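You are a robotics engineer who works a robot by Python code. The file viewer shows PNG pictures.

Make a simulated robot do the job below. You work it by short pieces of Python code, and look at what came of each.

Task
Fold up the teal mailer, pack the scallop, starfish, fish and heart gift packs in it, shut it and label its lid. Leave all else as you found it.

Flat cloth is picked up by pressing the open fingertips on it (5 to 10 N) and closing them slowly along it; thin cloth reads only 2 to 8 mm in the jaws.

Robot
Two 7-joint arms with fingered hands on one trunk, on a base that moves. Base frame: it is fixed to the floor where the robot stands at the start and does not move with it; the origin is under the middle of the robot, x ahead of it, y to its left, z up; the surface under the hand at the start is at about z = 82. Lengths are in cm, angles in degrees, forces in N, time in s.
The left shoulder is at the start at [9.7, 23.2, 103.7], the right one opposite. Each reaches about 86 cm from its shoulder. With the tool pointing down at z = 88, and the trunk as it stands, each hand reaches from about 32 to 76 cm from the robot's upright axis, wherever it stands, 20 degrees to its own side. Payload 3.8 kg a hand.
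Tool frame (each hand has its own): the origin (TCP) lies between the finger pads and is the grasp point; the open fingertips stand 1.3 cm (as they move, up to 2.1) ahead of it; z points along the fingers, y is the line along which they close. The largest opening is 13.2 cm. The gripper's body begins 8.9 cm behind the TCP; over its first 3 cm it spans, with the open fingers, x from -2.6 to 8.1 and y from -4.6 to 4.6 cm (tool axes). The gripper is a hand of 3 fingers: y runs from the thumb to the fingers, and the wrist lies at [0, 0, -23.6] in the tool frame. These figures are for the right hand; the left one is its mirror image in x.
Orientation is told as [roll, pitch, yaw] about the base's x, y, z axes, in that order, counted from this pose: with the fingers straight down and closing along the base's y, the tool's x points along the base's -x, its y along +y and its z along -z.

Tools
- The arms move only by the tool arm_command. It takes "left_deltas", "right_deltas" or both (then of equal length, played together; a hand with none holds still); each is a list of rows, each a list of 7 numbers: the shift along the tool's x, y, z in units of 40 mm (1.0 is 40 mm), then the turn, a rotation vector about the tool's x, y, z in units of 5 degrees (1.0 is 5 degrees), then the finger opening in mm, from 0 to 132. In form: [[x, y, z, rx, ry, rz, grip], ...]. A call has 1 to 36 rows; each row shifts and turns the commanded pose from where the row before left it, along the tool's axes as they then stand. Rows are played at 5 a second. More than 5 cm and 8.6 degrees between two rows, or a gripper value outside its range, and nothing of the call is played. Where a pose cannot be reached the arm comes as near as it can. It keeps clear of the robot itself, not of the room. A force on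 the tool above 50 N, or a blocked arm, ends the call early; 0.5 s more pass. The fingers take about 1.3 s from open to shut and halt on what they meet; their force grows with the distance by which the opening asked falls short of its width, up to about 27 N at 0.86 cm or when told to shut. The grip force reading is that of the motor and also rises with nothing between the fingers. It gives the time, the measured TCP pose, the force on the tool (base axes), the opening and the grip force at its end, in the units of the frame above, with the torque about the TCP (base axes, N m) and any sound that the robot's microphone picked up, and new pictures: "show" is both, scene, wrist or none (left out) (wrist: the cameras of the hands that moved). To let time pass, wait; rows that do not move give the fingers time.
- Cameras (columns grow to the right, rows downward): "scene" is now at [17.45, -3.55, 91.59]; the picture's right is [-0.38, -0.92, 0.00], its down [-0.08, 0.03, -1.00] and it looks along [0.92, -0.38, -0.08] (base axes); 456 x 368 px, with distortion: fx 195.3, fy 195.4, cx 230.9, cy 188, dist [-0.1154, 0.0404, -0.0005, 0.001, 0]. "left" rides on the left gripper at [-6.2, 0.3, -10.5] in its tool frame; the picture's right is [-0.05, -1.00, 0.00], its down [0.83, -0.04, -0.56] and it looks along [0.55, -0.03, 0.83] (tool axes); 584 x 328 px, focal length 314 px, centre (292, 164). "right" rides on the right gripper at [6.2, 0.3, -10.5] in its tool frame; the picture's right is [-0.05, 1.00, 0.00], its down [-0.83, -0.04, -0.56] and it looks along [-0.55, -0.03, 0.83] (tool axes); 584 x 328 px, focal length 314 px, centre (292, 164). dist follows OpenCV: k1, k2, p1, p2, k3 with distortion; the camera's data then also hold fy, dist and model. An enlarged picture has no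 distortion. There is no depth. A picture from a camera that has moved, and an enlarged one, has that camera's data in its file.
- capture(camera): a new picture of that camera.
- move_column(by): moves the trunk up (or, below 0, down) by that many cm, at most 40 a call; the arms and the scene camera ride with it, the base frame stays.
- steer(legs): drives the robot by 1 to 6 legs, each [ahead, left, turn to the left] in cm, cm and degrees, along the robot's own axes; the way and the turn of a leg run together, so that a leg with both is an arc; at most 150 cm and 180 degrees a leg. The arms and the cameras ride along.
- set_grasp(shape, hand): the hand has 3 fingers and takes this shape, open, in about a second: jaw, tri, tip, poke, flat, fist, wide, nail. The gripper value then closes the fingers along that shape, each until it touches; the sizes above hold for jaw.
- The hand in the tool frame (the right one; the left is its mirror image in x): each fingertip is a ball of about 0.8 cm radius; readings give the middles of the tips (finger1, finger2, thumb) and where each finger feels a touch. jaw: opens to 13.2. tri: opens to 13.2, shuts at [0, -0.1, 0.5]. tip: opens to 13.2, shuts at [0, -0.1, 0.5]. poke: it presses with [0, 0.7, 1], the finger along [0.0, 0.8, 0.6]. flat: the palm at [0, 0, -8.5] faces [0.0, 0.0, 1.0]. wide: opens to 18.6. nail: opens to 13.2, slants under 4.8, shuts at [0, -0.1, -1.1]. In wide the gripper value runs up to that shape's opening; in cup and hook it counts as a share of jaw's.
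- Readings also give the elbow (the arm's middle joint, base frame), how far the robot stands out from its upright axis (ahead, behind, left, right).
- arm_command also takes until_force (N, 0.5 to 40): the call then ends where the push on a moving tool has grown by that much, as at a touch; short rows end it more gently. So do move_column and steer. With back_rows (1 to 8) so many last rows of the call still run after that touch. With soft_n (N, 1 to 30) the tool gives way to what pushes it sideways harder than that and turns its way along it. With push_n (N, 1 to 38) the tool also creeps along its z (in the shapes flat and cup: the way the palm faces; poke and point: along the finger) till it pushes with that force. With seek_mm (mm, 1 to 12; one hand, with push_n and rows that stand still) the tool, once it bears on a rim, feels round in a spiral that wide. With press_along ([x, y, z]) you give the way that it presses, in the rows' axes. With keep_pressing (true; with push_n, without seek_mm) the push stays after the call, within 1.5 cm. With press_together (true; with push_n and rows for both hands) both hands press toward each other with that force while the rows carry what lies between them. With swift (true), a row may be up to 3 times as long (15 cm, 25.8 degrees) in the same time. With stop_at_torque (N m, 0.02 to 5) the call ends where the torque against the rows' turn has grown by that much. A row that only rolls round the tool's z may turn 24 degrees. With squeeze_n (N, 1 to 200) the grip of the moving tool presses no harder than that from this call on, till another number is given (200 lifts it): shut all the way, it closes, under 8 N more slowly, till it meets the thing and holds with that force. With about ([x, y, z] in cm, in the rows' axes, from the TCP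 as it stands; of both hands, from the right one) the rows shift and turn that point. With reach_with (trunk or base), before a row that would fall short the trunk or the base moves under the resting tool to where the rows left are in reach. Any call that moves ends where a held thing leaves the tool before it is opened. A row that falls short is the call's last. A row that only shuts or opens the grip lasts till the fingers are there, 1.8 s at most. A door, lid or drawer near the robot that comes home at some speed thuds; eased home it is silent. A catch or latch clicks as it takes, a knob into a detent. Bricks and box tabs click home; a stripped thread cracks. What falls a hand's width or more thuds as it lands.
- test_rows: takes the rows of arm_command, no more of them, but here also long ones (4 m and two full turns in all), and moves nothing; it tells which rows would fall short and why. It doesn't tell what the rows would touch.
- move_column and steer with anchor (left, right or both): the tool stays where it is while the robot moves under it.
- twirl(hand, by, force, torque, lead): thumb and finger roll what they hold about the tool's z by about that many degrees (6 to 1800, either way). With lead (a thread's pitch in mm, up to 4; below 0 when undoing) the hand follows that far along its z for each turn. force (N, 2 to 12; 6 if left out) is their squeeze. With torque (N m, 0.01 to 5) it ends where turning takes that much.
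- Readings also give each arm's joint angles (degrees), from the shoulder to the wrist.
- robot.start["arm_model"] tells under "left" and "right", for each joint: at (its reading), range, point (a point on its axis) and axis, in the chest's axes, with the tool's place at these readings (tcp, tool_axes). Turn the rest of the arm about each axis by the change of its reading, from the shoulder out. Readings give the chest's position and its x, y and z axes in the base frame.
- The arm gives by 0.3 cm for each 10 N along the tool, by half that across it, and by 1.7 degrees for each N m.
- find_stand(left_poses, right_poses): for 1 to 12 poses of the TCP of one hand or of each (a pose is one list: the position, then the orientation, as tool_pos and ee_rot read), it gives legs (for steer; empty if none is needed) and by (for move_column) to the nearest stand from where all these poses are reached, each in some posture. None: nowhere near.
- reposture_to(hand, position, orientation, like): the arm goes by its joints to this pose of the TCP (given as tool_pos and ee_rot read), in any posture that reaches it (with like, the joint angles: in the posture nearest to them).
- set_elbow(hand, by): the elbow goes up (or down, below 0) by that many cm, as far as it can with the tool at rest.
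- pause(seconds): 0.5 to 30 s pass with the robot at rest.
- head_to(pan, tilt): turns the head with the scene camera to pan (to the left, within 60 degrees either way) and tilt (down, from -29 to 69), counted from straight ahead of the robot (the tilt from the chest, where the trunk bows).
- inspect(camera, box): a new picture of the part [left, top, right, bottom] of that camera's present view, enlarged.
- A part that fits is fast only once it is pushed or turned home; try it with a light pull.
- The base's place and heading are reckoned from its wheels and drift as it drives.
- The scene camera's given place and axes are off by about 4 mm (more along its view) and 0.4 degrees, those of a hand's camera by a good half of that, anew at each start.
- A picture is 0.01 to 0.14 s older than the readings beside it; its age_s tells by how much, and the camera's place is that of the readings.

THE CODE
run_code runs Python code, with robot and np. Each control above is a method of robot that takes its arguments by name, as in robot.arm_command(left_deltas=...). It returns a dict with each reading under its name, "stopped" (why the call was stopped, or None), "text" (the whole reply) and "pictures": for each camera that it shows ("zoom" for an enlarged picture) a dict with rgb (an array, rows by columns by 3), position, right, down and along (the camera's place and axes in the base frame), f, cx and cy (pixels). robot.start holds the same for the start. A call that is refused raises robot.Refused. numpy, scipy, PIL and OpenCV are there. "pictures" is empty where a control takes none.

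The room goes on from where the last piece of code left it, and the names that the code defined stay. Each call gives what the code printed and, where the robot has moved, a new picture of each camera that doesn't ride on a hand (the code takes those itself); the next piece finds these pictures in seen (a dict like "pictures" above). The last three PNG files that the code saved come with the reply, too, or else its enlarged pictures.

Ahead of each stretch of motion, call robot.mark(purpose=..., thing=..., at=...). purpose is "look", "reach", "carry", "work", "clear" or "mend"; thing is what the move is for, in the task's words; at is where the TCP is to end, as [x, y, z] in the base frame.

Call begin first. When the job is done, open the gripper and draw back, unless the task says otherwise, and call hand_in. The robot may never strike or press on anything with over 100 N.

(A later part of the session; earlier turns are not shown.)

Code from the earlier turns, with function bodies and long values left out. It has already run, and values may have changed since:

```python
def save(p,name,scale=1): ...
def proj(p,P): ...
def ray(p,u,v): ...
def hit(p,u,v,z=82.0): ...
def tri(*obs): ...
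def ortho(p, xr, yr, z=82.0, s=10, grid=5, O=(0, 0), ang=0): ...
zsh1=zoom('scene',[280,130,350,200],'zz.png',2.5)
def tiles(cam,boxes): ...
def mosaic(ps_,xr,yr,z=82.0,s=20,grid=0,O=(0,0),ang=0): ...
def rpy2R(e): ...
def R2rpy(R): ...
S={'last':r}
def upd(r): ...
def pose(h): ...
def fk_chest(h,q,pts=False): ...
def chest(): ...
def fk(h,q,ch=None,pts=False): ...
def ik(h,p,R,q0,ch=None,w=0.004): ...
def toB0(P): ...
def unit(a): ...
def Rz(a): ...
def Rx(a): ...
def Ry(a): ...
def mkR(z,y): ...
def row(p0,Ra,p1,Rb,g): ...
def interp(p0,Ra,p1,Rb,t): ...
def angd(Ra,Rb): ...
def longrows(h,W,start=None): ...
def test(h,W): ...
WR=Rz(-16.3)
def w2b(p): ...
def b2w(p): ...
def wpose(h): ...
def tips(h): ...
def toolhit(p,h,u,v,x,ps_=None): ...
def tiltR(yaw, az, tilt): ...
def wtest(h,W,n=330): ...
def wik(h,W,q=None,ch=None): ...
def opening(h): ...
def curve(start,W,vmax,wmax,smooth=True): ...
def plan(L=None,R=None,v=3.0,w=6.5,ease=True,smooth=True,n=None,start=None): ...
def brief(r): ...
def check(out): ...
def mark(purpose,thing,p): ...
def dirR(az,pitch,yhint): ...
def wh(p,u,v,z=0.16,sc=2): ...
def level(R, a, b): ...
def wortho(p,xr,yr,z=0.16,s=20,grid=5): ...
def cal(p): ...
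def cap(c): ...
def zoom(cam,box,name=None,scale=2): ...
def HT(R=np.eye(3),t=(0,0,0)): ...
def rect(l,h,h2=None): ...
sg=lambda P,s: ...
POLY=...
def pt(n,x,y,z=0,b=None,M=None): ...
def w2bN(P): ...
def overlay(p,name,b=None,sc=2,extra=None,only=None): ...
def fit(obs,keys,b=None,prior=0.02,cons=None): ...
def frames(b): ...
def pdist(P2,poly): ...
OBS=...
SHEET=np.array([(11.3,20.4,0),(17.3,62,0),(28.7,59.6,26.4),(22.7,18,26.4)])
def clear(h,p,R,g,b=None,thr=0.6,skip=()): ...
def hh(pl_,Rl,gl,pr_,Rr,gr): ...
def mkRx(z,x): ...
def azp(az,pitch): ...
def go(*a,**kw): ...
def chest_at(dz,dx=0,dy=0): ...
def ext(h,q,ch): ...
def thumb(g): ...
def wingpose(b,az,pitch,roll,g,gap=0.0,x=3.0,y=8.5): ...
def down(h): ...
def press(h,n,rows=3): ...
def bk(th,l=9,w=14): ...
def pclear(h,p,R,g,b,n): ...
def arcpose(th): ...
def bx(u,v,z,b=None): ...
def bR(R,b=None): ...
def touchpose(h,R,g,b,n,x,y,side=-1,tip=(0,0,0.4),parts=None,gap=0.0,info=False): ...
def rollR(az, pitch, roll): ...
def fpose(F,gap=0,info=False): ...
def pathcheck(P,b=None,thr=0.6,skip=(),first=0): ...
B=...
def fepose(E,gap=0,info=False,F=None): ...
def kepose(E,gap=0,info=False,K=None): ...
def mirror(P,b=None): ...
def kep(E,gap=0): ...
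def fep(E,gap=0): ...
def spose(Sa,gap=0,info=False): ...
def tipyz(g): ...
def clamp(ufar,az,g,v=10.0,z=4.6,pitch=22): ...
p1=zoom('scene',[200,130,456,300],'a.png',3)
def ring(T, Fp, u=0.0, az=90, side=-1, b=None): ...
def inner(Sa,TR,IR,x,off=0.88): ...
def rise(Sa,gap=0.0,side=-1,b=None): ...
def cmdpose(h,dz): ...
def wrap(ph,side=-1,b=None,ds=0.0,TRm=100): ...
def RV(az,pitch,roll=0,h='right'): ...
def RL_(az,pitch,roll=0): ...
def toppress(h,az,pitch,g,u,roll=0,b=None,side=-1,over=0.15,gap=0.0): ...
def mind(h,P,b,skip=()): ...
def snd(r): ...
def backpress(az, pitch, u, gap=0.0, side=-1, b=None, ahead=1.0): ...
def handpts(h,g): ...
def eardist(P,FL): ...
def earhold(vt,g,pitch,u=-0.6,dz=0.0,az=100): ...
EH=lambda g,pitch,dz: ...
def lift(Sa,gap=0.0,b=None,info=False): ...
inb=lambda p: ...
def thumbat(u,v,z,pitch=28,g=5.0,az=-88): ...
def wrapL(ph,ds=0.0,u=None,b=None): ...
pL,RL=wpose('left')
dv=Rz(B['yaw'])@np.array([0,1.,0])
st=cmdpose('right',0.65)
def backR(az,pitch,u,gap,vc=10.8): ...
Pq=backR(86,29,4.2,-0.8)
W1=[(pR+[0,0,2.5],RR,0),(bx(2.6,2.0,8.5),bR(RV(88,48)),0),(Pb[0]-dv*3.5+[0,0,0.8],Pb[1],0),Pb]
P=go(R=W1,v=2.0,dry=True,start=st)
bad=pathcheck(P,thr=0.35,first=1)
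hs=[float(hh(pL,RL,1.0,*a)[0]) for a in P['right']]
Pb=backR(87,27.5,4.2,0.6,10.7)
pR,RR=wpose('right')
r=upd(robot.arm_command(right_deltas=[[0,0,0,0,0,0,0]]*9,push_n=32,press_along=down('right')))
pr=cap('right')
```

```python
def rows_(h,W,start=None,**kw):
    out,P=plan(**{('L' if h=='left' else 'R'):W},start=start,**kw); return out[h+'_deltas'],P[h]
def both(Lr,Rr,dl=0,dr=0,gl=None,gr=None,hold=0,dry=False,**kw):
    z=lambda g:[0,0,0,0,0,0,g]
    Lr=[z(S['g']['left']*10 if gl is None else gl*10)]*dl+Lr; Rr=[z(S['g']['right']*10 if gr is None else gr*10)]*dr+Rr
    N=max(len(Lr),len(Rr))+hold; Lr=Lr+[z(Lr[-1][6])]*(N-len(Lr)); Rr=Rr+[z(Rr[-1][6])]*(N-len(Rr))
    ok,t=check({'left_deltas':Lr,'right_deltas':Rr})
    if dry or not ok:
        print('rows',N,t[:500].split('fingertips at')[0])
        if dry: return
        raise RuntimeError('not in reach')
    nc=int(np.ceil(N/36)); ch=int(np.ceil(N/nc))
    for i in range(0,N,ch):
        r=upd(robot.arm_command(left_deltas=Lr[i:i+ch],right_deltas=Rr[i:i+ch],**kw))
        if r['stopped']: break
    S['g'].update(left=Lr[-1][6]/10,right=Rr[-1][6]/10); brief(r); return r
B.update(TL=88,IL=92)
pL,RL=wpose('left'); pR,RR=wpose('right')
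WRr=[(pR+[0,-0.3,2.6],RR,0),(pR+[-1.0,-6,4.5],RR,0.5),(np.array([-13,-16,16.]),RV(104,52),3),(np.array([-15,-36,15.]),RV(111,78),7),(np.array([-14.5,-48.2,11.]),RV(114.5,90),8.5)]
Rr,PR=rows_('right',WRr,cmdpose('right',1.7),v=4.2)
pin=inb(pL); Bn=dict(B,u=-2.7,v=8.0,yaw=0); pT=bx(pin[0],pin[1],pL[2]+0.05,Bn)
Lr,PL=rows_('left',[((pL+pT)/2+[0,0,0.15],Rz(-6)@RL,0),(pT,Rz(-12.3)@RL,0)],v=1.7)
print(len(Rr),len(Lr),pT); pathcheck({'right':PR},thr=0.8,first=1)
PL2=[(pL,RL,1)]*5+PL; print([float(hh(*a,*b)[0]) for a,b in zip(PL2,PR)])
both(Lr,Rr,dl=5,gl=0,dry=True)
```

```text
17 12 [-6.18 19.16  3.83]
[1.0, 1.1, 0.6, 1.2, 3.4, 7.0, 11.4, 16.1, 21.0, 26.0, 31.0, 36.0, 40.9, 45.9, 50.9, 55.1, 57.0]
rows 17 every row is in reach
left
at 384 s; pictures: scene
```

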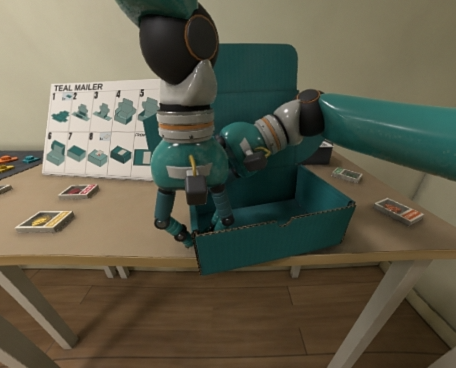

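```python
import inspect
print(B)
print(len(Lr),len(Rr))
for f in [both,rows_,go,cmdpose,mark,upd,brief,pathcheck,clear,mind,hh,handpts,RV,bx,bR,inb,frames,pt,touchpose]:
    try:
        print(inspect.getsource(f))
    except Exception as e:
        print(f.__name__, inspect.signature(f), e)
```

```text
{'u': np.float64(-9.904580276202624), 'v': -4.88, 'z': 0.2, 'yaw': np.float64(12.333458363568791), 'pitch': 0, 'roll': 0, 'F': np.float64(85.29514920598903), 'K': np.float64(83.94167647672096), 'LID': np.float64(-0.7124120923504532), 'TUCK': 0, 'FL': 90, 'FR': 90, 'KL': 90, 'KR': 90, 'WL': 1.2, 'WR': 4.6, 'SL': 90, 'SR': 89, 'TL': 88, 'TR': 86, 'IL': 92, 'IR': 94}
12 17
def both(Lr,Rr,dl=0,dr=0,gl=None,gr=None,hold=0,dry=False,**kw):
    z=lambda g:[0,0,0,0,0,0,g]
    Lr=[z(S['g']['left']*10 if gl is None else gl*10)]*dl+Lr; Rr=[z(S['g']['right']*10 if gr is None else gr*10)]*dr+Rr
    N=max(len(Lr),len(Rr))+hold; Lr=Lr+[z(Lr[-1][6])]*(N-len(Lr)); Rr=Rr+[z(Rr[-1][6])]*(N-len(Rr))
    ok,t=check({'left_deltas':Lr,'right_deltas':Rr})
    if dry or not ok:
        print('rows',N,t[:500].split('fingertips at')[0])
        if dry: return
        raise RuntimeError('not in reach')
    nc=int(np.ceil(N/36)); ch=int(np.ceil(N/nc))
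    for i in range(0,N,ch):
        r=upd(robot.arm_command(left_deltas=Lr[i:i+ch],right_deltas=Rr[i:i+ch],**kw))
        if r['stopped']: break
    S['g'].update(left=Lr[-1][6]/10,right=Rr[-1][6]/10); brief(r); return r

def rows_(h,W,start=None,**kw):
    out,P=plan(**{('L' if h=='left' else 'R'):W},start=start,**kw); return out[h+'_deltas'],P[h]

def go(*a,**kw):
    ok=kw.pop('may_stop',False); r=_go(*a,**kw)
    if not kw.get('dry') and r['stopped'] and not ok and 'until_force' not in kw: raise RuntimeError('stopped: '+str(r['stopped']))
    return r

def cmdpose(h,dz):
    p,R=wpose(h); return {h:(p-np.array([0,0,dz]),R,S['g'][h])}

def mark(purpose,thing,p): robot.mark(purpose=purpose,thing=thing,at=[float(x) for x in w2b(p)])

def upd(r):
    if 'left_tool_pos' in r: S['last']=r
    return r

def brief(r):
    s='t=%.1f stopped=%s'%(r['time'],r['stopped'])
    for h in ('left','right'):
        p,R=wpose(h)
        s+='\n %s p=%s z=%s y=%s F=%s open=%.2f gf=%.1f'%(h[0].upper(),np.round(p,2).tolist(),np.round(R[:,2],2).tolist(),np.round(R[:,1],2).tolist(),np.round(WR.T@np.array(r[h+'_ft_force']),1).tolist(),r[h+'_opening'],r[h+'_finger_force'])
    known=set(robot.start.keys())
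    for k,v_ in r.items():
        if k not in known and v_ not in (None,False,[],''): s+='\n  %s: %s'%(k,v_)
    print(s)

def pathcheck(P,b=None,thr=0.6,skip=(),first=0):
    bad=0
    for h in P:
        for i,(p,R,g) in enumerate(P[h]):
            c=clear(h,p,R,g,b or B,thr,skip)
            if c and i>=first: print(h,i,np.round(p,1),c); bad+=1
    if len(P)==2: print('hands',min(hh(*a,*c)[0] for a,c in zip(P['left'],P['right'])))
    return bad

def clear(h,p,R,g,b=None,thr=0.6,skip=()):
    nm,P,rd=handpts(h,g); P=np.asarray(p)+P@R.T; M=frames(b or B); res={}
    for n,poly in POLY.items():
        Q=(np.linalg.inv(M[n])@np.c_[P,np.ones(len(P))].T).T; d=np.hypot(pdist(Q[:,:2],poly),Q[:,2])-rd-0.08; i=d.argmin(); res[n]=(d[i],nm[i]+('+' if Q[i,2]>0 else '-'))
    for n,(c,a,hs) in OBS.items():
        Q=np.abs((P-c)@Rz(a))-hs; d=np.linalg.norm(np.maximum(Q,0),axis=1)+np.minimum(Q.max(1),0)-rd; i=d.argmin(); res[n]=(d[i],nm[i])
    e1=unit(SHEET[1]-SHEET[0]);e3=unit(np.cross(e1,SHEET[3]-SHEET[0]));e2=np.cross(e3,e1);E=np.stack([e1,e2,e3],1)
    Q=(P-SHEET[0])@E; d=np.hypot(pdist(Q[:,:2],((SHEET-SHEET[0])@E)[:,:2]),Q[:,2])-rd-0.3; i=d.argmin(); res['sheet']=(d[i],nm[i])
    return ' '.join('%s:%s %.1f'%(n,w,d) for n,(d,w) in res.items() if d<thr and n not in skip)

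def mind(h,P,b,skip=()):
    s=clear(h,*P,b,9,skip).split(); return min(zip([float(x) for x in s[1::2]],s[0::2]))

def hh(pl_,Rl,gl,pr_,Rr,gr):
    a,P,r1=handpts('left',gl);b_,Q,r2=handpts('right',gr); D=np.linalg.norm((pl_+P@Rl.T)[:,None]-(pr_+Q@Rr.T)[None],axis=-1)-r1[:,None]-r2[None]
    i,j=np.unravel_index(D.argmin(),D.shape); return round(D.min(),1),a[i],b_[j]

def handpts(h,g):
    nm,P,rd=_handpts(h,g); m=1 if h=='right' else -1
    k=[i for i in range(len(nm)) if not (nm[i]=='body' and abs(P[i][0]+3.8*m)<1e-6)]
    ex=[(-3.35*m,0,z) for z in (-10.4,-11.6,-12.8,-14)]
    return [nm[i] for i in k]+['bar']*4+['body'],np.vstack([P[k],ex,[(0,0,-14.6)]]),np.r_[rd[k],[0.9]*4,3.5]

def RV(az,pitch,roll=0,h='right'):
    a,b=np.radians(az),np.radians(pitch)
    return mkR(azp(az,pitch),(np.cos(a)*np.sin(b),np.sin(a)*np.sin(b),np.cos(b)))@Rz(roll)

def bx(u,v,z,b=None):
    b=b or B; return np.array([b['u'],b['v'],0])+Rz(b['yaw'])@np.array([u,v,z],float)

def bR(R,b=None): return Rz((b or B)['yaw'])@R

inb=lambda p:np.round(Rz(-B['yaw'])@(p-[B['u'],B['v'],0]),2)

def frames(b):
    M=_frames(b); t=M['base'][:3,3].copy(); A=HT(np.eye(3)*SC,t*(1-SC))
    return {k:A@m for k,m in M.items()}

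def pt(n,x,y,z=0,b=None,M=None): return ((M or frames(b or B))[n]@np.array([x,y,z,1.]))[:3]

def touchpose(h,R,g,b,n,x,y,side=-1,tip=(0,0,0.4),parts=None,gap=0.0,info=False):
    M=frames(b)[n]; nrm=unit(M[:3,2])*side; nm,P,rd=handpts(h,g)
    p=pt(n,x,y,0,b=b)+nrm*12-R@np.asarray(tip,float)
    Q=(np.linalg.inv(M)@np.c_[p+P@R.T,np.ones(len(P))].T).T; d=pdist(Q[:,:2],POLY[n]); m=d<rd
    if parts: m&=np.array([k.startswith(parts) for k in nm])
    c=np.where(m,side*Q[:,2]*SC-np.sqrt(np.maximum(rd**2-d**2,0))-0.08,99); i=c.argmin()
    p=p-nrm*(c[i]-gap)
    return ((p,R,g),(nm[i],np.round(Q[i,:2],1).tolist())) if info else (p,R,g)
at 384 s; pictures: none, as the robot has not moved
```

```python
mark('carry','teal mailer',np.array([-6.18,19.16,3.83]))
r=both(Lr,Rr,dl=5,gl=0,squeeze_n=200)
snd(r)
p1=cap('scene'); overlay(p1,'o1',B,2)
```

```text
t=388.5 stopped=None
 L p=[-6.25, 19.26, 3.94] z=[0.0, 0.01, -1.0] y=[-0.0, -1.0, -0.01] F=[-0.6, 0.2, 0.6] open=0.89 gf=26.5
 R p=[-14.43, -48.02, 11.16] z=[-0.01, -0.0, -1.0] y=[-0.41, 0.91, 0.0] F=[0.3, -0.0, 0.0] open=8.39 gf=0.1
  left_touch: [[-1.15, 0.64, 0.44], [1.21, 0.61, 0.49], [-0.06, -0.24, 0.24]]
  left joints allow a turn about the tool's z of: [310.0, -50.0]
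  right joints allow a turn about the tool's z of: [260.0, -70.0]
Traceback (most recent call last):
  File "code152", line 4, in <module>
    p1=cap('scene'); overlay(p1,'o1',B,2)
                     ~~~~~~~^^^^^^^^^^^^^
  File "code29", line 57, in overlay
    Image.fromarray(im).save(name)
    ~~~~~~~~~~~~~~~~~~~~~~~~^^^^^^
ValueError: unknown file extension:
at 389 s; pictures: scene
```

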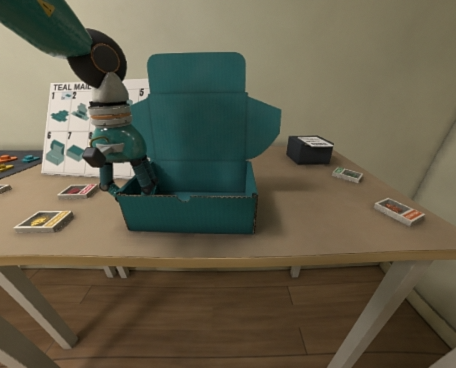

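```python
B.update(u=-2.7,v=8,yaw=0)
z1=zoom('scene',[100,40,300,245],'z1.png',1)
print(z1['rgb'].shape)
overlay(z1,'o1.png',B,1)
```

```text
(373, 456, 3)
at 389 s; pictures: z1.png, o1.png
```

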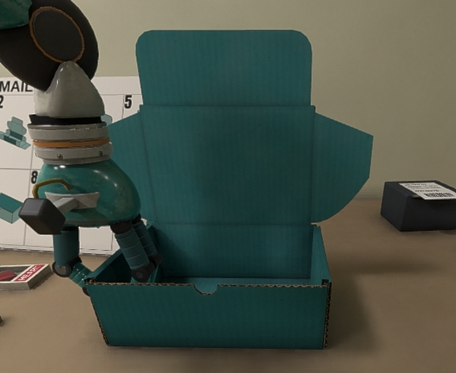

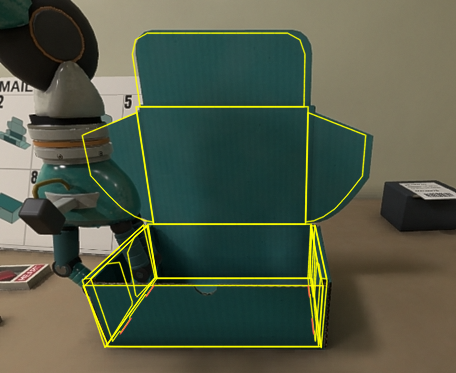

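```python
obs=[(z1,1,[('F',8.1,11.5,330.5,283),('F',8.1,-11.5,86,283),('F',0,11.5,326,348),('F',0,-11.5,108,346),('LID',14.65,10.55,314,106),('LID',14.65,-10.55,141,105.5),('WR',7.25,11.4,372.5,135.5)])]
b=fit(obs,['u','v','yaw','LID','F'])
overlay(z1,'o1.png',b,2)
print(wpose('left'))
print({k:np.round(v,2).tolist() for k,v in POLY.items() if k in('LID','TUCK','WL','WR','F','K','base')})
```

```text
{'u': -10.96, 'v': 4.08, 'yaw': -51.29, 'LID': 32.88, 'F': 96.16} res [ 8.25  4.82 10.88  3.91 11.94 11.05  6.98]
(array([-6.24697931, 19.26086575,  3.94      ]), array([[ 0.99999695, -0.00173003,  0.00176049],
       [-0.00174533, -0.99996043,  0.00872348],
       [ 0.00174533, -0.00872652, -0.9999604 ]]))
{'base': [[-7.5, 11.65], [7.5, 11.65], [7.5, -11.65], [-7.5, -11.65]], 'F': [[0.0, 11.37], [8.1, 11.37], [8.1, -11.37], [0.0, -11.37]], 'K': [[0.0, 11.37], [8.2, 11.37], [8.2, -11.37], [0.0, -11.37]], 'LID': [[0.0, 10.55], [14.65, 10.55], [14.65, -10.55], [0.0, -10.55]], 'TUCK': [[0.0, 10.05], [5.5, 10.05], [6.9, 9.45], [7.55, 8.0], [7.55, -8.0], [6.9, -9.45], [5.5, -10.05], [0.0, -10.05]], 'WL': [[0.0, -0.3], [1.15, -0.5], [2.45, -1.1], [3.95, -2.2], [5.45, -4.0], [7.25, -6.5], [7.25, -11.4], [0.0, -14.0]], 'WR': [[0.0, 0.3], [1.15, 0.5], [2.45, 1.1], [3.95, 2.2], [5.45, 4.0], [7.25, 6.5], [7.25, 11.4], [0.0, 14.0]]}
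at 389 s; pictures: o1.png
```

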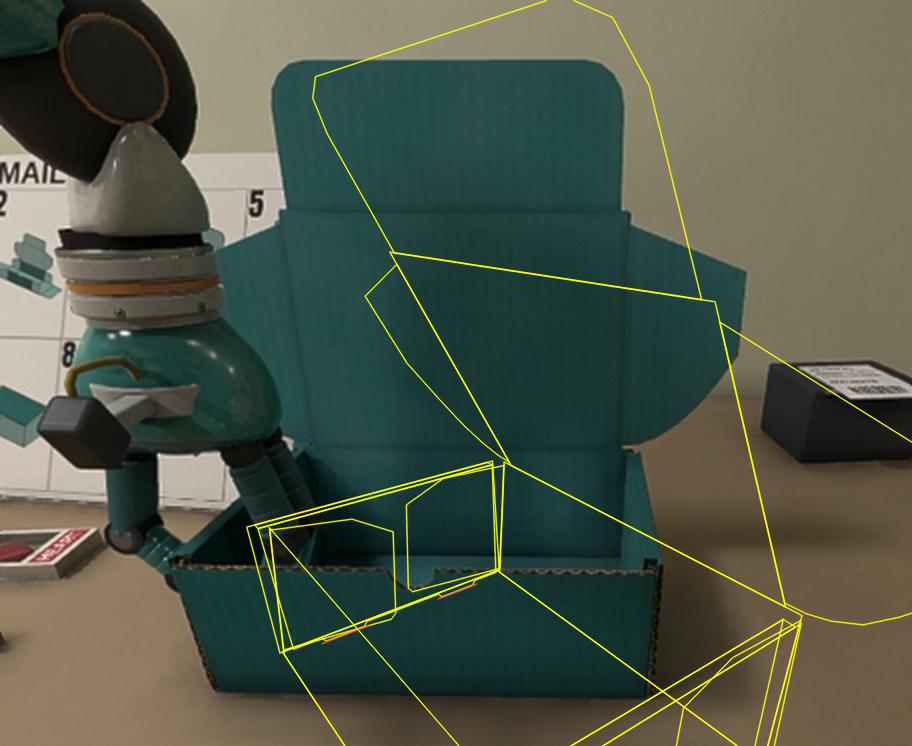

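```python
print(np.round(pt('LID',14.65,10.55),1),np.round(pt('F',8.1,11.5),1),np.round(pt('WR',7.25,11.4),1),np.round(pt('K',0,11),1))
obs=[(z1,1,[('F',8.1,11.5,330.5,283),('F',8.1,-11.5,86,283),('F',0,11.5,326,348),('F',0,-11.5,108,346),('LID',14.65,-10.55,314,106),('LID',14.65,10.55,141,105.5),('WR',7.25,11.4,372.5,135.5)])]
b=fit(obs,['u','v','yaw','LID','F'])
overlay(z1,'o1.png',b,2)
```

```text
[ 7.3 18.5 22.7] [-10.8  -3.4   8.2] [ 6.4 -9.7 19.6] [ 4.7 18.9  0.2]
{'u': -2.97, 'v': 7.4, 'yaw': -0.69, 'LID': -0.31, 'F': 88.4} res [0.2  0.19 0.19 0.29 0.03 0.09 0.06]
at 389 s; pictures: o1.png
```

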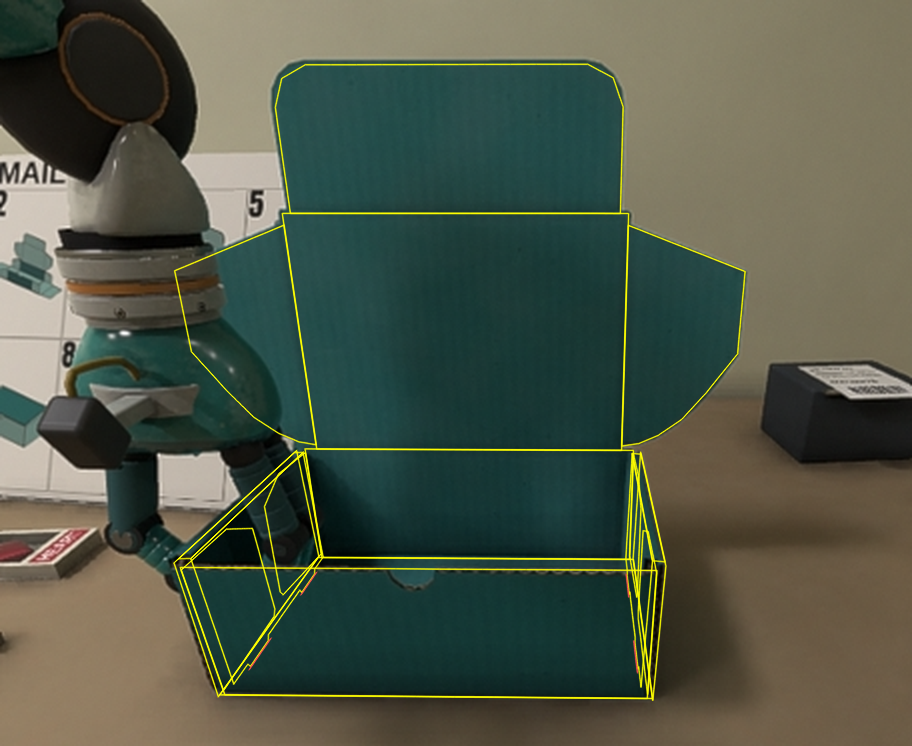

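```python
B.update(b)
print(OBS); print(S['last'].keys())
```

```text
{'table': (array([15.6, 12. , -1.5]), 0, (31.2, 57.3, 1.6)), 'disp': (array([ 29.3 , -27.5 ,   4.05]), 6, (5.6, 6.3, 4.05)), 'label': (array([ 22.5, -28.2,   8. ]), 6, (2.2, 3.9, 0.1)), 'starfish': (array([ -4.7, -36.2,   0.7]), 24.5, (3.8, 2.8, 0.7)), 'star': (array([ 14.6, -35. ,   0.7]), 47, (3.8, 2.8, 0.7)), 'scallop': (array([-8.1, 37.2,  0.7]), 1, (2.8, 3.8, 0.7)), 'heart': (array([ 4.4, 39.1,  0.7]), 4, (2.8, 3.8, 0.7))}
dict_keys(['stopped', 'text', 'time', 'left_tool_pos', 'left_ee_rot', 'left_ft_force', 'left_wrist_torque', 'left_opening', 'left_finger_force', 'left_shape', 'left_fingertips', 'left_touch', 'left_joint angles', 'left_elbow', 'right_tool_pos', 'right_ee_rot', 'right_ft_force', 'right_wrist_torque', 'right_opening', 'right_finger_force', 'right_shape', 'right_fingertips', 'right_joint angles', 'right_elbow', "left joints allow a turn about the tool's z of", "right joints allow a turn about the tool's z of", 'trunk travel left (down, up)', 'robot x, y, heading', 'stands out', 'chest position', 'chest axes', 'head pan, tilt', 'pictures'])
at 389 s; pictures: none, as the robot has not moved
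```

```python
print(S['last']['stands out'], S['last']['robot x, y, heading'], S['last']['left_joint angles'], S['last']['right_joint angles'])
pl,Rl=wpose('left')
W=[(pl+[0,0,0.3],Rl,3.2),(pl+[-0.3,0,7],Rl,4.5),(np.array([-17.9,25.2,12.5]),RV(-180,90),8.5)]
P=go(L=W,dry=True); pathcheck(P,thr=0.5)
# reach after the drive: shift targets
d=np.array([10,12,0.])
q=wik('left',W)
print('scallop'); q=wik('left',[(np.array([-7.9,37.2,1.3])-d,RV(-180,90),0),(np.array([-7.9,37.2,13])-d,RV(-180,90),0),(bx(0.3,4,13)-d,RV(-180,90),0),(bx(0.3,4,1.5)-d,RV(-180,90),0)],q)
print('fish'); q1=wik('left',[(bx(0.3,4,13)-d,RV(-180,90),0),(np.array([3.5,63.6,10])-d,RV(-90,90),0),(np.array([3.5,63.6,1.3])-d,RV(-90,90),0),(np.array([3.5,63.6,10])-d,RV(-90,90),0),(bx(0.3,4,13)-d,RV(-180,90),0)],q)
print('heart'); q1=wik('left',[(np.array([4.6,39.1,12])-d,RV(-176,90),0),(np.array([4.6,39.1,1.3])-d,RV(-176,90),0),(bx(0.3,-4,13)-d,RV(-180,90),0),(bx(0.3,-4,3)-d,RV(-180,90),0)],q1)
print('starfish'); q=wik('right',[(np.array([-4.5,-36.2,1.3])-d,RV(114.5,90),0),(np.array([-4.5,-36.2,12])-d,RV(114.5,90),0),(bx(0.3,-4,13)-d,RV(180,90),0),(bx(0.3,-4,1.5)-d,RV(180,90),0)])
```

```text
[57.1, 28.0, 40.6, 60.3] [-11.39, 1.92, -16.2] [112.6, 44.9, -128.0, 85.3, -59.4, 48.2, 133.5] [50.2, 86.4, -41.2, 91.3, 90.8, -87.8, -97.0]
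rows 20 test: every row is in reach
left 
left 0 [-6.2 19.3  4. ] FL:f2T+ -0.2 SL:f2T+ 0.1 IL:f2T- -0.5
left 1 [-6.2 19.3  4.1] IL:f2T- 0.4
   [-6.2 19.3  4.2] [ 108.   48. -119.   86.  -67.   54.  137.] 0.0 0.0 elbow [-25.  35.  45.]
   [-6.5 19.3 10.9] [ 112.   54. -113.   89.  -68.   63.  138.] 0.0 0.0 elbow [-27.  37.  47.]
   [-17.9  25.2  12.5] [ 104.   77. -100.  119.  -81.   69.   59.] 0.0 0.0 elbow [-35.  48.  46.]
scallop
   [-17.9  25.2   1.3] [  90.   70. -102.  114.  -95.   60.   63.] 0.0 0.0 elbow [-32.  47.  40.]
   [-17.9  25.2  13. ] [101.  78. -94. 119. -82.  72.  59.] 0.0 0.0 elbow [-35.  48.  45.]
   [-12.6  -0.6  13. ] [108.  33. -91.  89. -77.  75.  75.] 0.0 0.0 elbow [-23.  27.  44.]
   [-12.6  -0.6   1.5] [ 97.  28. -96.  84. -87.  67.  76.] 0.0 0.0 elbow [-22.  25.  37.]
fish
   [-12.6  -0.6  13. ] [107.  33. -91.  89. -77.  75.  75.] 0.0 0.0 elbow [-23.  27.  43.]
   [-6.5 51.6 10. ] [ 88.  78. -95.  64. -71.  74.  91.] 0.0 0.0 elbow [-35.  50.  41.]
   [-6.5 51.6  1.3] [ 79.  72. -94.  59. -71.  65.  90.] 0.0 0.0 elbow [-34.  49.  36.]
   [-6.5 51.6 10. ] [ 87.  78. -92.  64. -72.  75.  92.] 0.0 0.0 elbow [-36.  50.  41.]
   [-12.6  -0.6  13. ] [105.  33. -88.  89. -80.  78.  76.] 0.0 0.0 elbow [-23.  27.  42.]
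heart
   [-5.4 27.1 12. ] [ 96.  64. -91.  86. -78.  76.  44.] 0.0 0.0 elbow [-29.  44.  42.]
   [-5.4 27.1  1.3] [ 86.  59. -93.  82. -85.  66.  44.] 0.0 0.0 elbow [-28.  43.  37.]
   [-12.7  -8.6  13. ] [108.  20. -88.  75. -77.  78.  76.] 0.0 0.0 elbow [-23.  19.  42.]
   [-12.7  -8.6   3. ] [100.  15. -93.  71. -84.  71.  75.] 0.0 0.0 elbow [-23.  18.  36.]
starfish
   [-14.5 -48.2   1.3] [ 44.  81. -46.  88.  85. -77. -98.] 0.0 0.0 elbow [-43. -54.  32.]
   [-14.5 -48.2  12. ] [ 53.  89. -46.  92.  93. -86. -97.] 0.0 0.0 elbow [-44. -54.  38.]
   [-12.7  -8.6  13. ] [  91.   47.  -73.  100.   91.  -88. -108.] 0.0 0.0 elbow [-25. -36.  38.]
   [-12.7  -8.6   1.5] [  83.   42.  -81.   96.   81.  -77. -109.] 0.0 0.0 elbow [-25. -35.  32.]
at 389 s; pictures: scene
```

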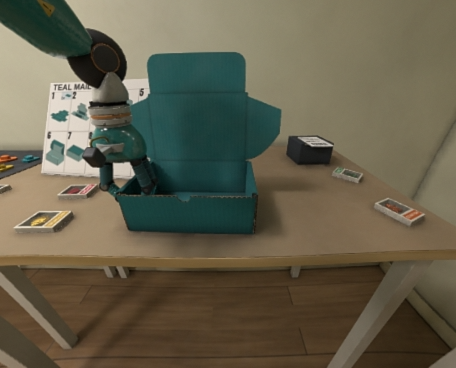

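```python
def run(h,rows,**kw):
    ok,t=check({h+'_deltas':rows})
    if not ok: print(t[:400]); raise RuntimeError('not in reach')
    N=len(rows); nc=int(np.ceil(N/36)); ch=int(np.ceil(N/nc))
    for i in range(0,N,ch):
        r=upd(robot.arm_command(**{h+'_deltas':rows[i:i+ch]},**kw))
        if r['stopped']: break
    S['g'][h]=rows[-1][6]/10; brief(r); return r
grow=lambda g:[[0,0,0,0,0,0,g*10]]
pl,Rl=wpose('left')
W=[(pl+[-0.3,0,7],Rl,4.5),(np.array([-17.9,25.2,12.5]),RV(-180,90),8.5)]
rows,P=rows_('left',W,start={'left':(pl,Rl,3.5)},v=3.0,w=7.5)
print(len(rows)); pathcheck({'left':P},thr=0.5)
mark('clear','teal mailer',W[-1][0])
r=run('left',grow(3.5)+rows)
p0=cap('scene'); overlay(p0,'o1.png',B,2)
```

```text
16
t=393.5 stopped=None
 L p=[-17.71, 25.14, 12.53] z=[0.0, 0.0, -1.0] y=[-1.0, 0.0, -0.0] F=[-0.2, -0.6, 0.8] open=8.17 gf=0.0
 R p=[-14.4, -48.01, 11.16] z=[-0.01, -0.0, -1.0] y=[-0.41, 0.91, 0.0] F=[-0.9, -0.9, 0.3] open=8.39 gf=0.1
  left joints allow a turn about the tool's z of: [230.0, -120.0]
at 394 s; pictures: scene, o1.png
```

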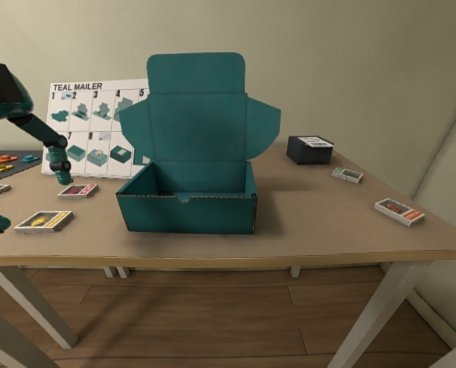

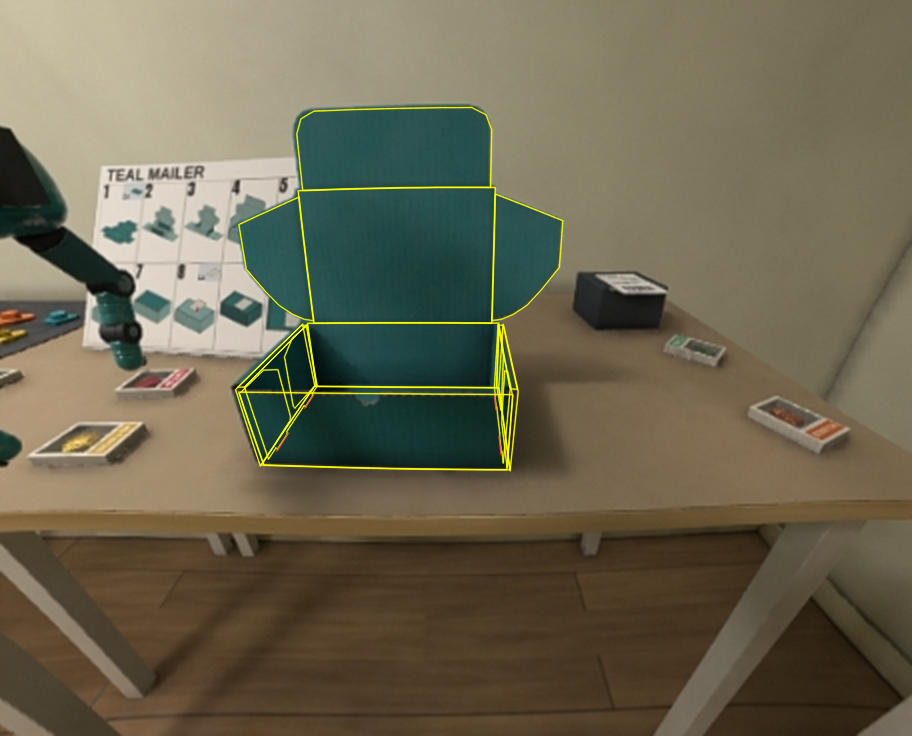

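```python
za=zoom('scene',[38,75,158,185],'za.png',2)
zl=cap('left'); save(zl,'l.png',2)
save(zsh1,'zsh1.png',2)
```

```text
at 394 s; pictures: za.png, l.png, zsh1.png
```

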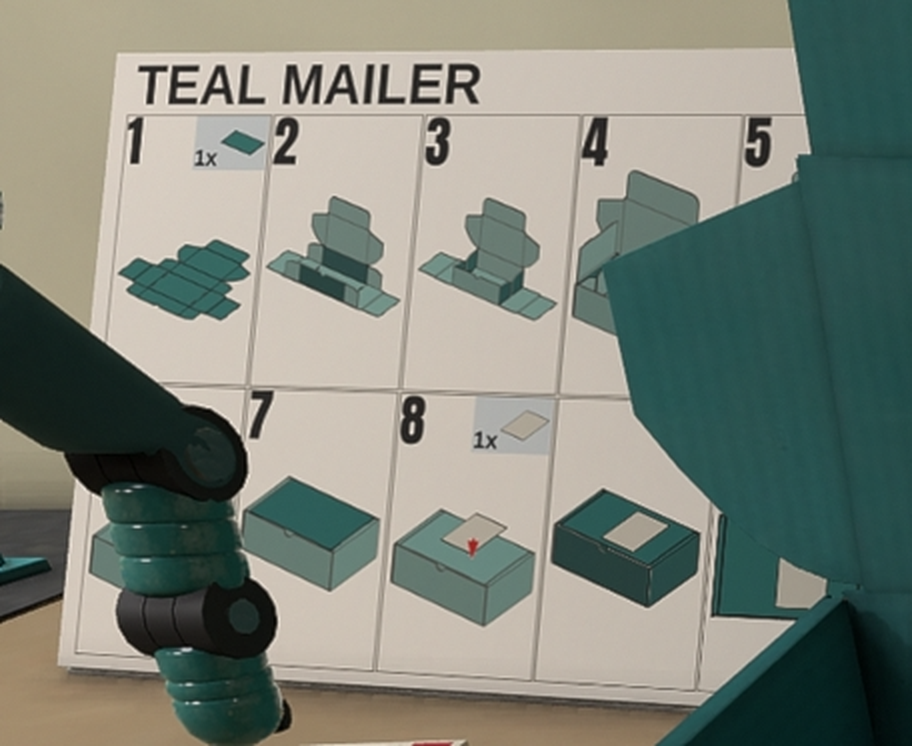

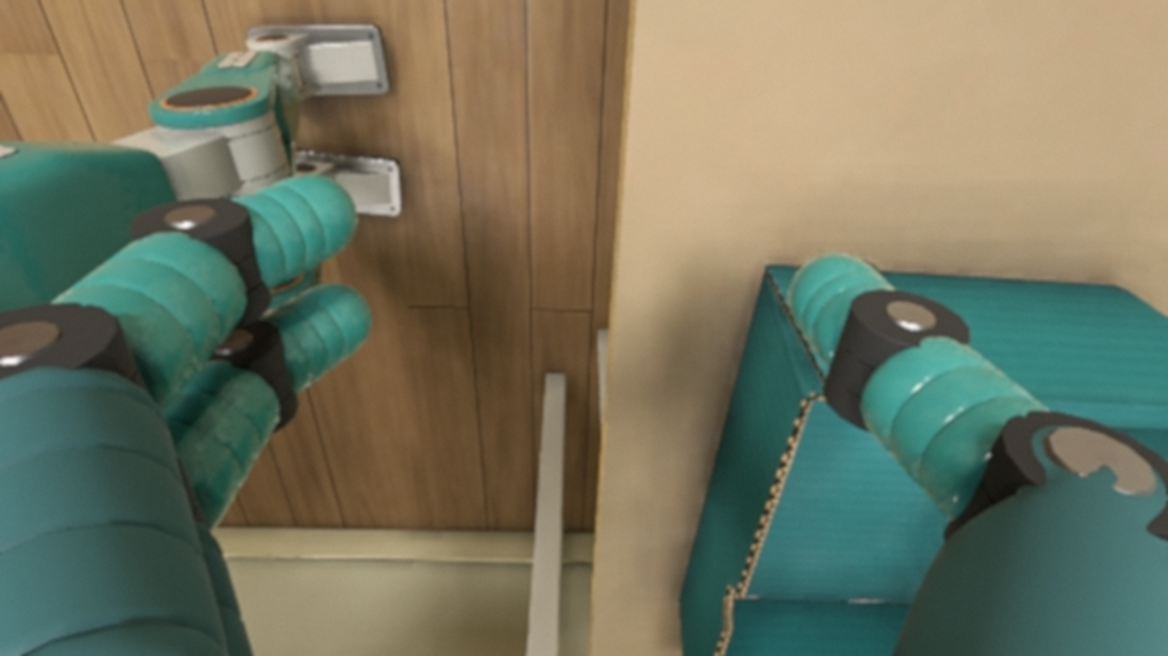

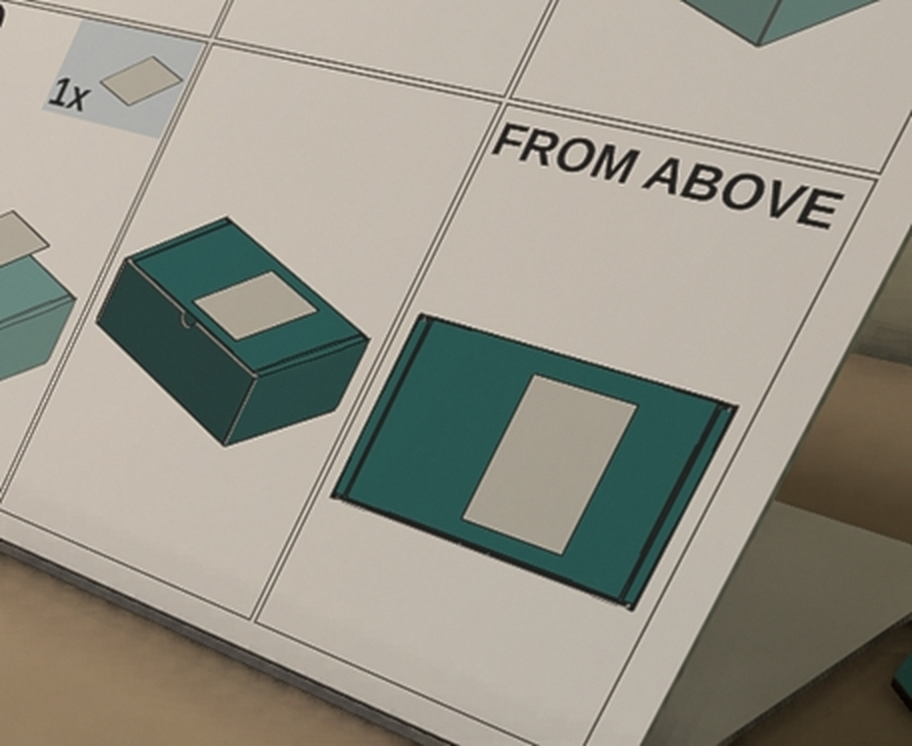

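```python
mark('reach','scallop gift pack',np.array([-7.9,37.2,12.5]))
r=upd(robot.steer(legs=[[10,12,0]])); brief(r)
print(r['robot x, y, heading'], b2w(np.array([*r['robot x, y, heading'][:2],82])))
p0=cap('scene'); overlay(p0,'o1.png',B,2)
pl_=cap('left'); pr_=cap('right'); save(pl_,'l.png',2); save(pr_,'r.png',2)
```

```text
t=395.6 stopped=None
 L p=[-7.66, 37.03, 12.48] z=[-0.0, -0.0, -1.0] y=[-1.0, 0.01, 0.0] F=[0.1, -0.2, -0.6] open=8.17 gf=0.1
 R p=[-4.37, -36.15, 11.11] z=[-0.01, -0.0, -1.0] y=[-0.41, 0.91, 0.0] F=[-0.2, 0.3, 0.5] open=8.39 gf=0.1
[1.46, 10.87, -16.3] [-47.76456073  12.30882767   0.        ]
at 396 s; pictures: scene, o1.png, l.png, r.png
```

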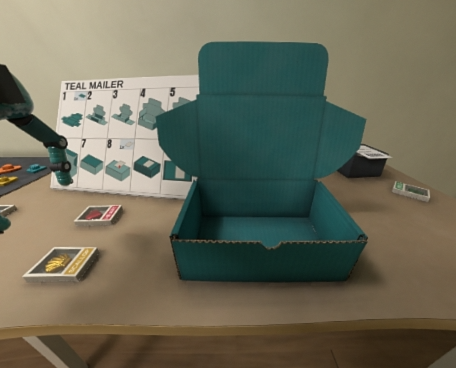

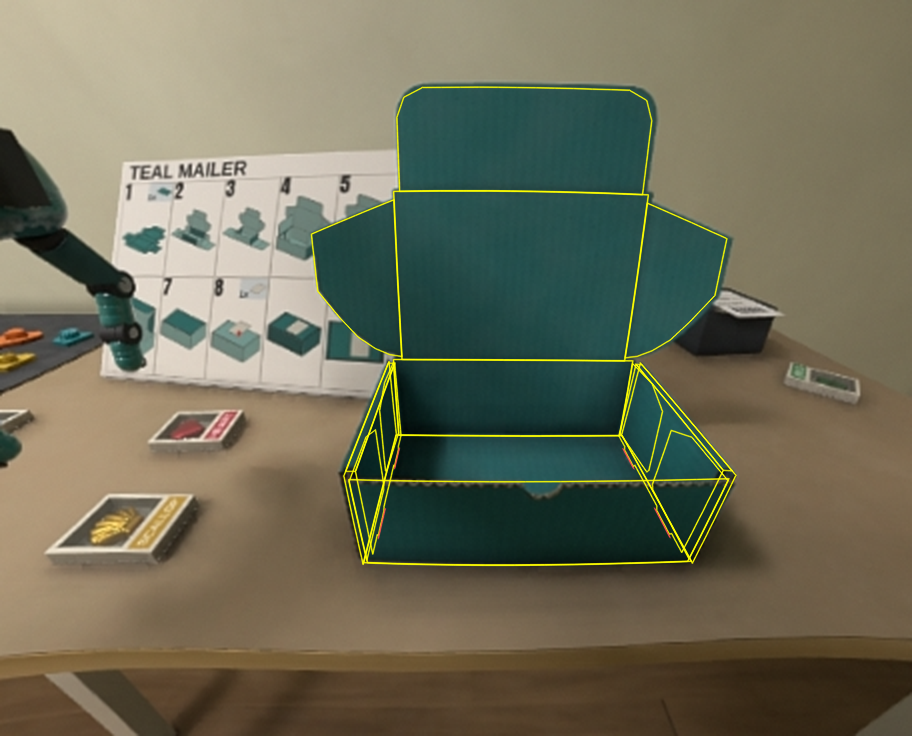

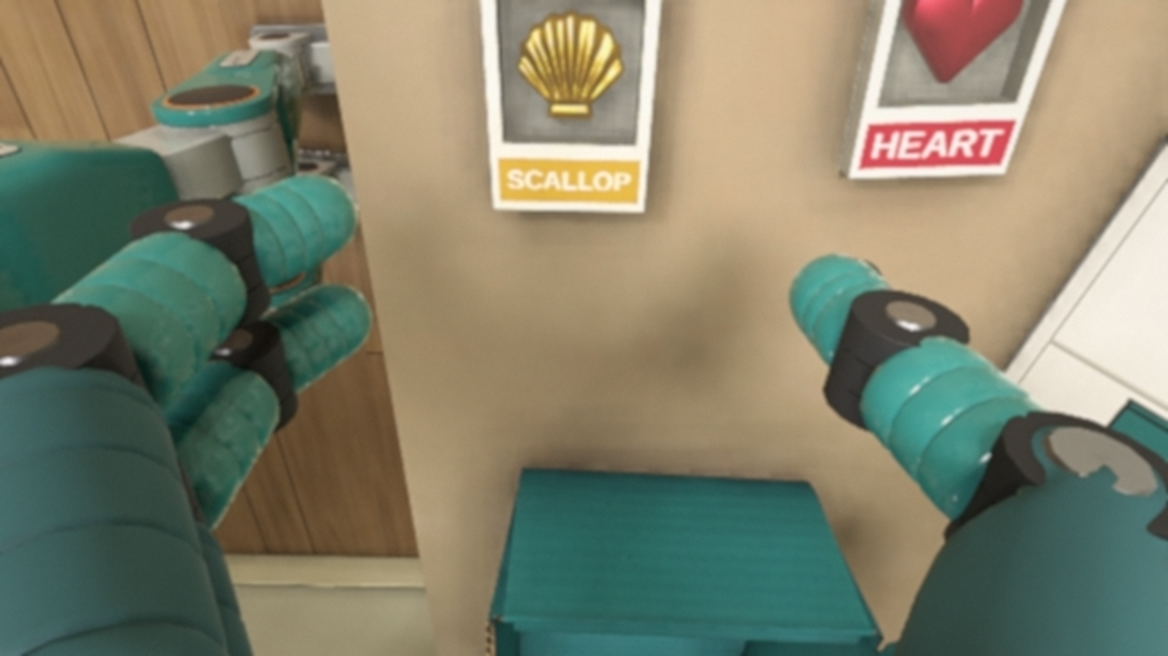

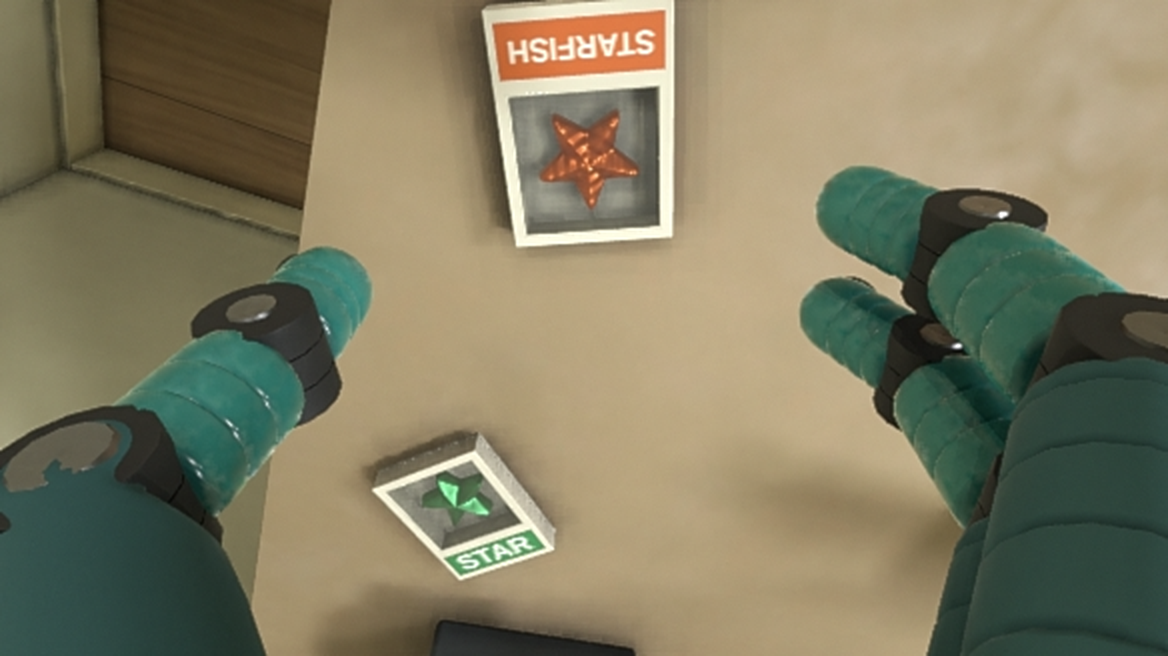

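```python
for z in (1.25,1.5):
    print('z',z)
    sc=[wh(pl_,*q,z=z) for q in [(493,209),(644,212),(662,2),(480,2)]]
    he=[wh(pl_,*q,z=z) for q in [(849,177),(1004,173),(1067,2),(886,2)]]
    st=[wh(pr_,*q,z=z) for q in [(516,247),(672,237),(675,-3),(482,9)]]
    for n,c in (('sc',sc),('he',he),('st',st)):
        c=np.array(c); print(n,c[:,:2].tolist(),'w',np.round(np.linalg.norm(c[0]-c[1]),2),np.round(np.linalg.norm(c[2]-c[3]),2),'ang',np.round([np.degrees(np.arctan2(*(c[j]-c[i])[1::-1])) for i,j in((0,1),(1,2),(0,3))],1),'len',np.round(np.linalg.norm(c[0]-c[3]),2))
zs=zoom('scene',[0,190,140,295],'zs.png',2)
```

```text
z 1.25
sc [[-10.88, 33.88], [-5.28, 34.02], [-5.42, 40.98], [-11.05, 40.72]] w 5.6 5.64 ang [ 1.4 91.2 91.4] len 6.84
he [[1.93, 35.71], [7.43, 36.11], [7.09, 41.57], [1.5, 41.31]] w 5.51 5.6 ang [ 4.2 93.6 94.4] len 5.62
st [[-0.13, -37.12], [-2.5, -32.1], [-9.36, -35.29], [-7.04, -40.39]] w 5.55 5.6 ang [ 115.3 -155.1 -154.7] len 7.64
z 1.5
sc [[-10.84, 33.98], [-5.31, 34.13], [-5.45, 41.01], [-11.01, 40.75]] w 5.53 5.57 ang [ 1.6 91.2 91.4] len 6.77
he [[1.82, 35.79], [7.25, 36.2], [6.92, 41.59], [1.39, 41.33]] w 5.45 5.54 ang [ 4.3 93.5 94.4] len 5.56
st [[-0.25, -37.14], [-2.59, -32.17], [-9.37, -35.33], [-7.08, -40.36]] w 5.49 5.53 ang [ 115.2 -155.  -154.8] len 7.55
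at 396 s; pictures: zs.png
```

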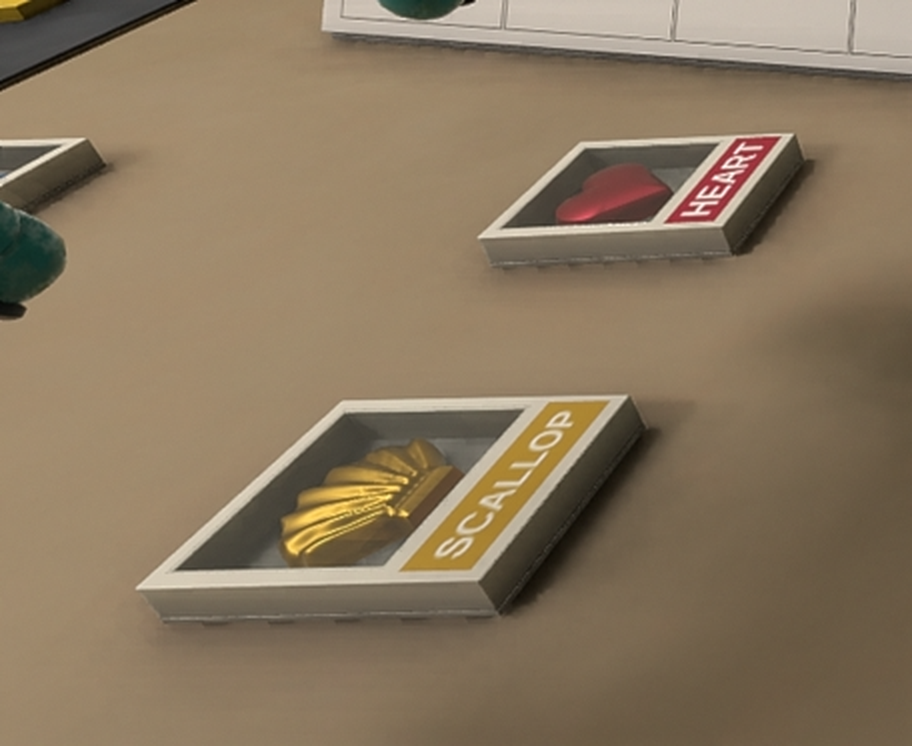

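```python
bb=wh(zs,497,613,z=0.0); o,d=ray(zs,481/2,569/2); o=b2w(o); d=WR.T@d; t=((bb[:2]-o[:2])@d[:2])/(d[:2]@d[:2]); print('bottom',bb,'top',o+d*t)
print(S['last']['left_fingertips'], tips('left'), wpose('left')[0]); print(tips('right'),wpose('right')[0])
OBS['scallop']=(np.array([-8.17,37.73,0.7]),1.3,(2.8,3.8,0.7)); OBS['heart']=(np.array([4.42,39.68,0.7]),4,(2.8,3.8,0.7)); OBS['starfish']=(np.array([-4.77,-36.23,0.7]),25.2,(3.8,2.8,0.7))
gS=(np.array([-8.17,37.73,1.45]),RV(181.3,90),8.2); gT=(np.array([-4.77,-36.23,1.45]),RV(115.2,90),8.2)
up=lambda P,z,g=None:(np.array([P[0][0],P[0][1],z]),P[1],P[2] if g is None else g)
P=go(L=[up(gS,5),gS],R=[up(gT,5),gT],dry=True,v=2.5); pathcheck(P,thr=0.3)
print(SHEET)
```

```text
bottom [-10.89  34.06   0.  ] top [-10.76227735  33.96267437   1.38333146]
[[-1.14, 5.01, 0.48], [1.19, 4.94, 0.51], [-0.07, -5.15, 0.39]] [[-12.66531693  38.19368493  12.00675587]
 [-12.60757041  35.8633016   11.9807004 ]
 [ -2.51091641  37.07062922  12.08089059]] [-7.66052017 37.02828825 12.48      ]
[[ -7.51377937 -32.11476386  10.51916995]
 [ -5.33786938 -31.07746161  10.50822587]
 [ -2.24870549 -40.92933352  10.6611515 ]] [ -4.36969314 -36.14944373  11.11      ]
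rows 6 test: every row is in reach
left 
left 5 [-8.2 37.7  1.5] table:thT 0.1
right 5 [ -4.8 -36.2   1.5] table:thT 0.1
hands 63.3
[[11.3 20.4  0. ]
 [17.3 62.   0. ]
 [28.7 59.6 26.4]
 [22.7 18.  26.4]]
at 396 s; pictures: scene
```

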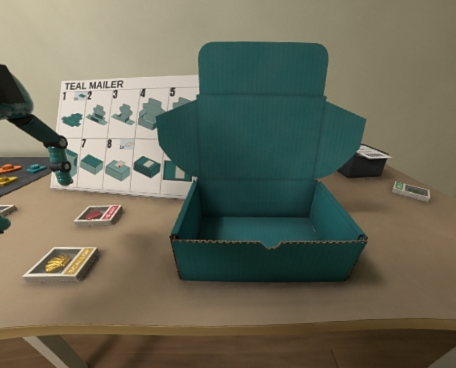

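```python
mark('reach','scallop and starfish gift packs',gS[0])
r=go(L=[up(gS,5),gS],R=[up(gT,5),gT],v=2.5)
r=both(grow(3.5)*2,grow(3.5)*2,squeeze_n=9)
print(r.get('left_touch'),r.get('right_touch'))
save(cap('left'),'l.png',1); save(cap('right'),'r.png',1)
```

```text
t=397.1 stopped=None
 L p=[-8.27, 37.76, 1.31] z=[-0.0, -0.0, -1.0] y=[-1.0, -0.02, 0.0] F=[-0.3, -0.5, 0.5] open=8.28 gf=0.0
 R p=[-4.91, -36.17, 1.51] z=[-0.0, -0.0, -1.0] y=[-0.42, 0.91, 0.0] F=[-0.4, 0.5, 0.0] open=8.23 gf=0.0
  left_touch: [None, [1.14, 5.17, 1.42], None]
  right_touch: [None, [-1.47, 5.05, 1.33], None]
  left joints allow a turn about the tool's z of: [230.0, -100.0]
  right joints allow a turn about the tool's z of: [270.0, -70.0]
t=398.6 stopped=None
 L p=[-8.3, 37.75, 1.34] z=[-0.01, 0.0, -1.0] y=[-1.0, -0.02, 0.01] F=[-1.3, 0.8, 1.7] open=5.03 gf=9.1
 R p=[-4.92, -36.18, 1.5] z=[-0.0, -0.0, -1.0] y=[-0.42, 0.91, 0.0] F=[0.0, 0.2, -0.7] open=5.02 gf=9.4
  left_mean force: [-0.21, 0.24, 1.7]
  left_touch: [[-1.16, 2.81, 0.82], [1.21, 2.65, 0.47], [-0.03, -2.95, 0.48]]
  right_mean force: [0.07, 0.4, 1.33]
  right_touch: [[1.1, 2.64, 0.5], [-1.18, 2.72, 0.55], [0.07, -2.85, 0.33]]
  left joints allow a turn about the tool's z of: [230.0, -100.0]
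  right joints allow a turn about the tool's z of: [270.0, -70.0]
[[-1.16, 2.81, 0.82], [1.21, 2.65, 0.47], [-0.03, -2.95, 0.48]] [[1.1, 2.64, 0.5], [-1.18, 2.72, 0.55], [0.07, -2.85, 0.33]]
at 399 s; pictures: scene, l.png, r.png
```

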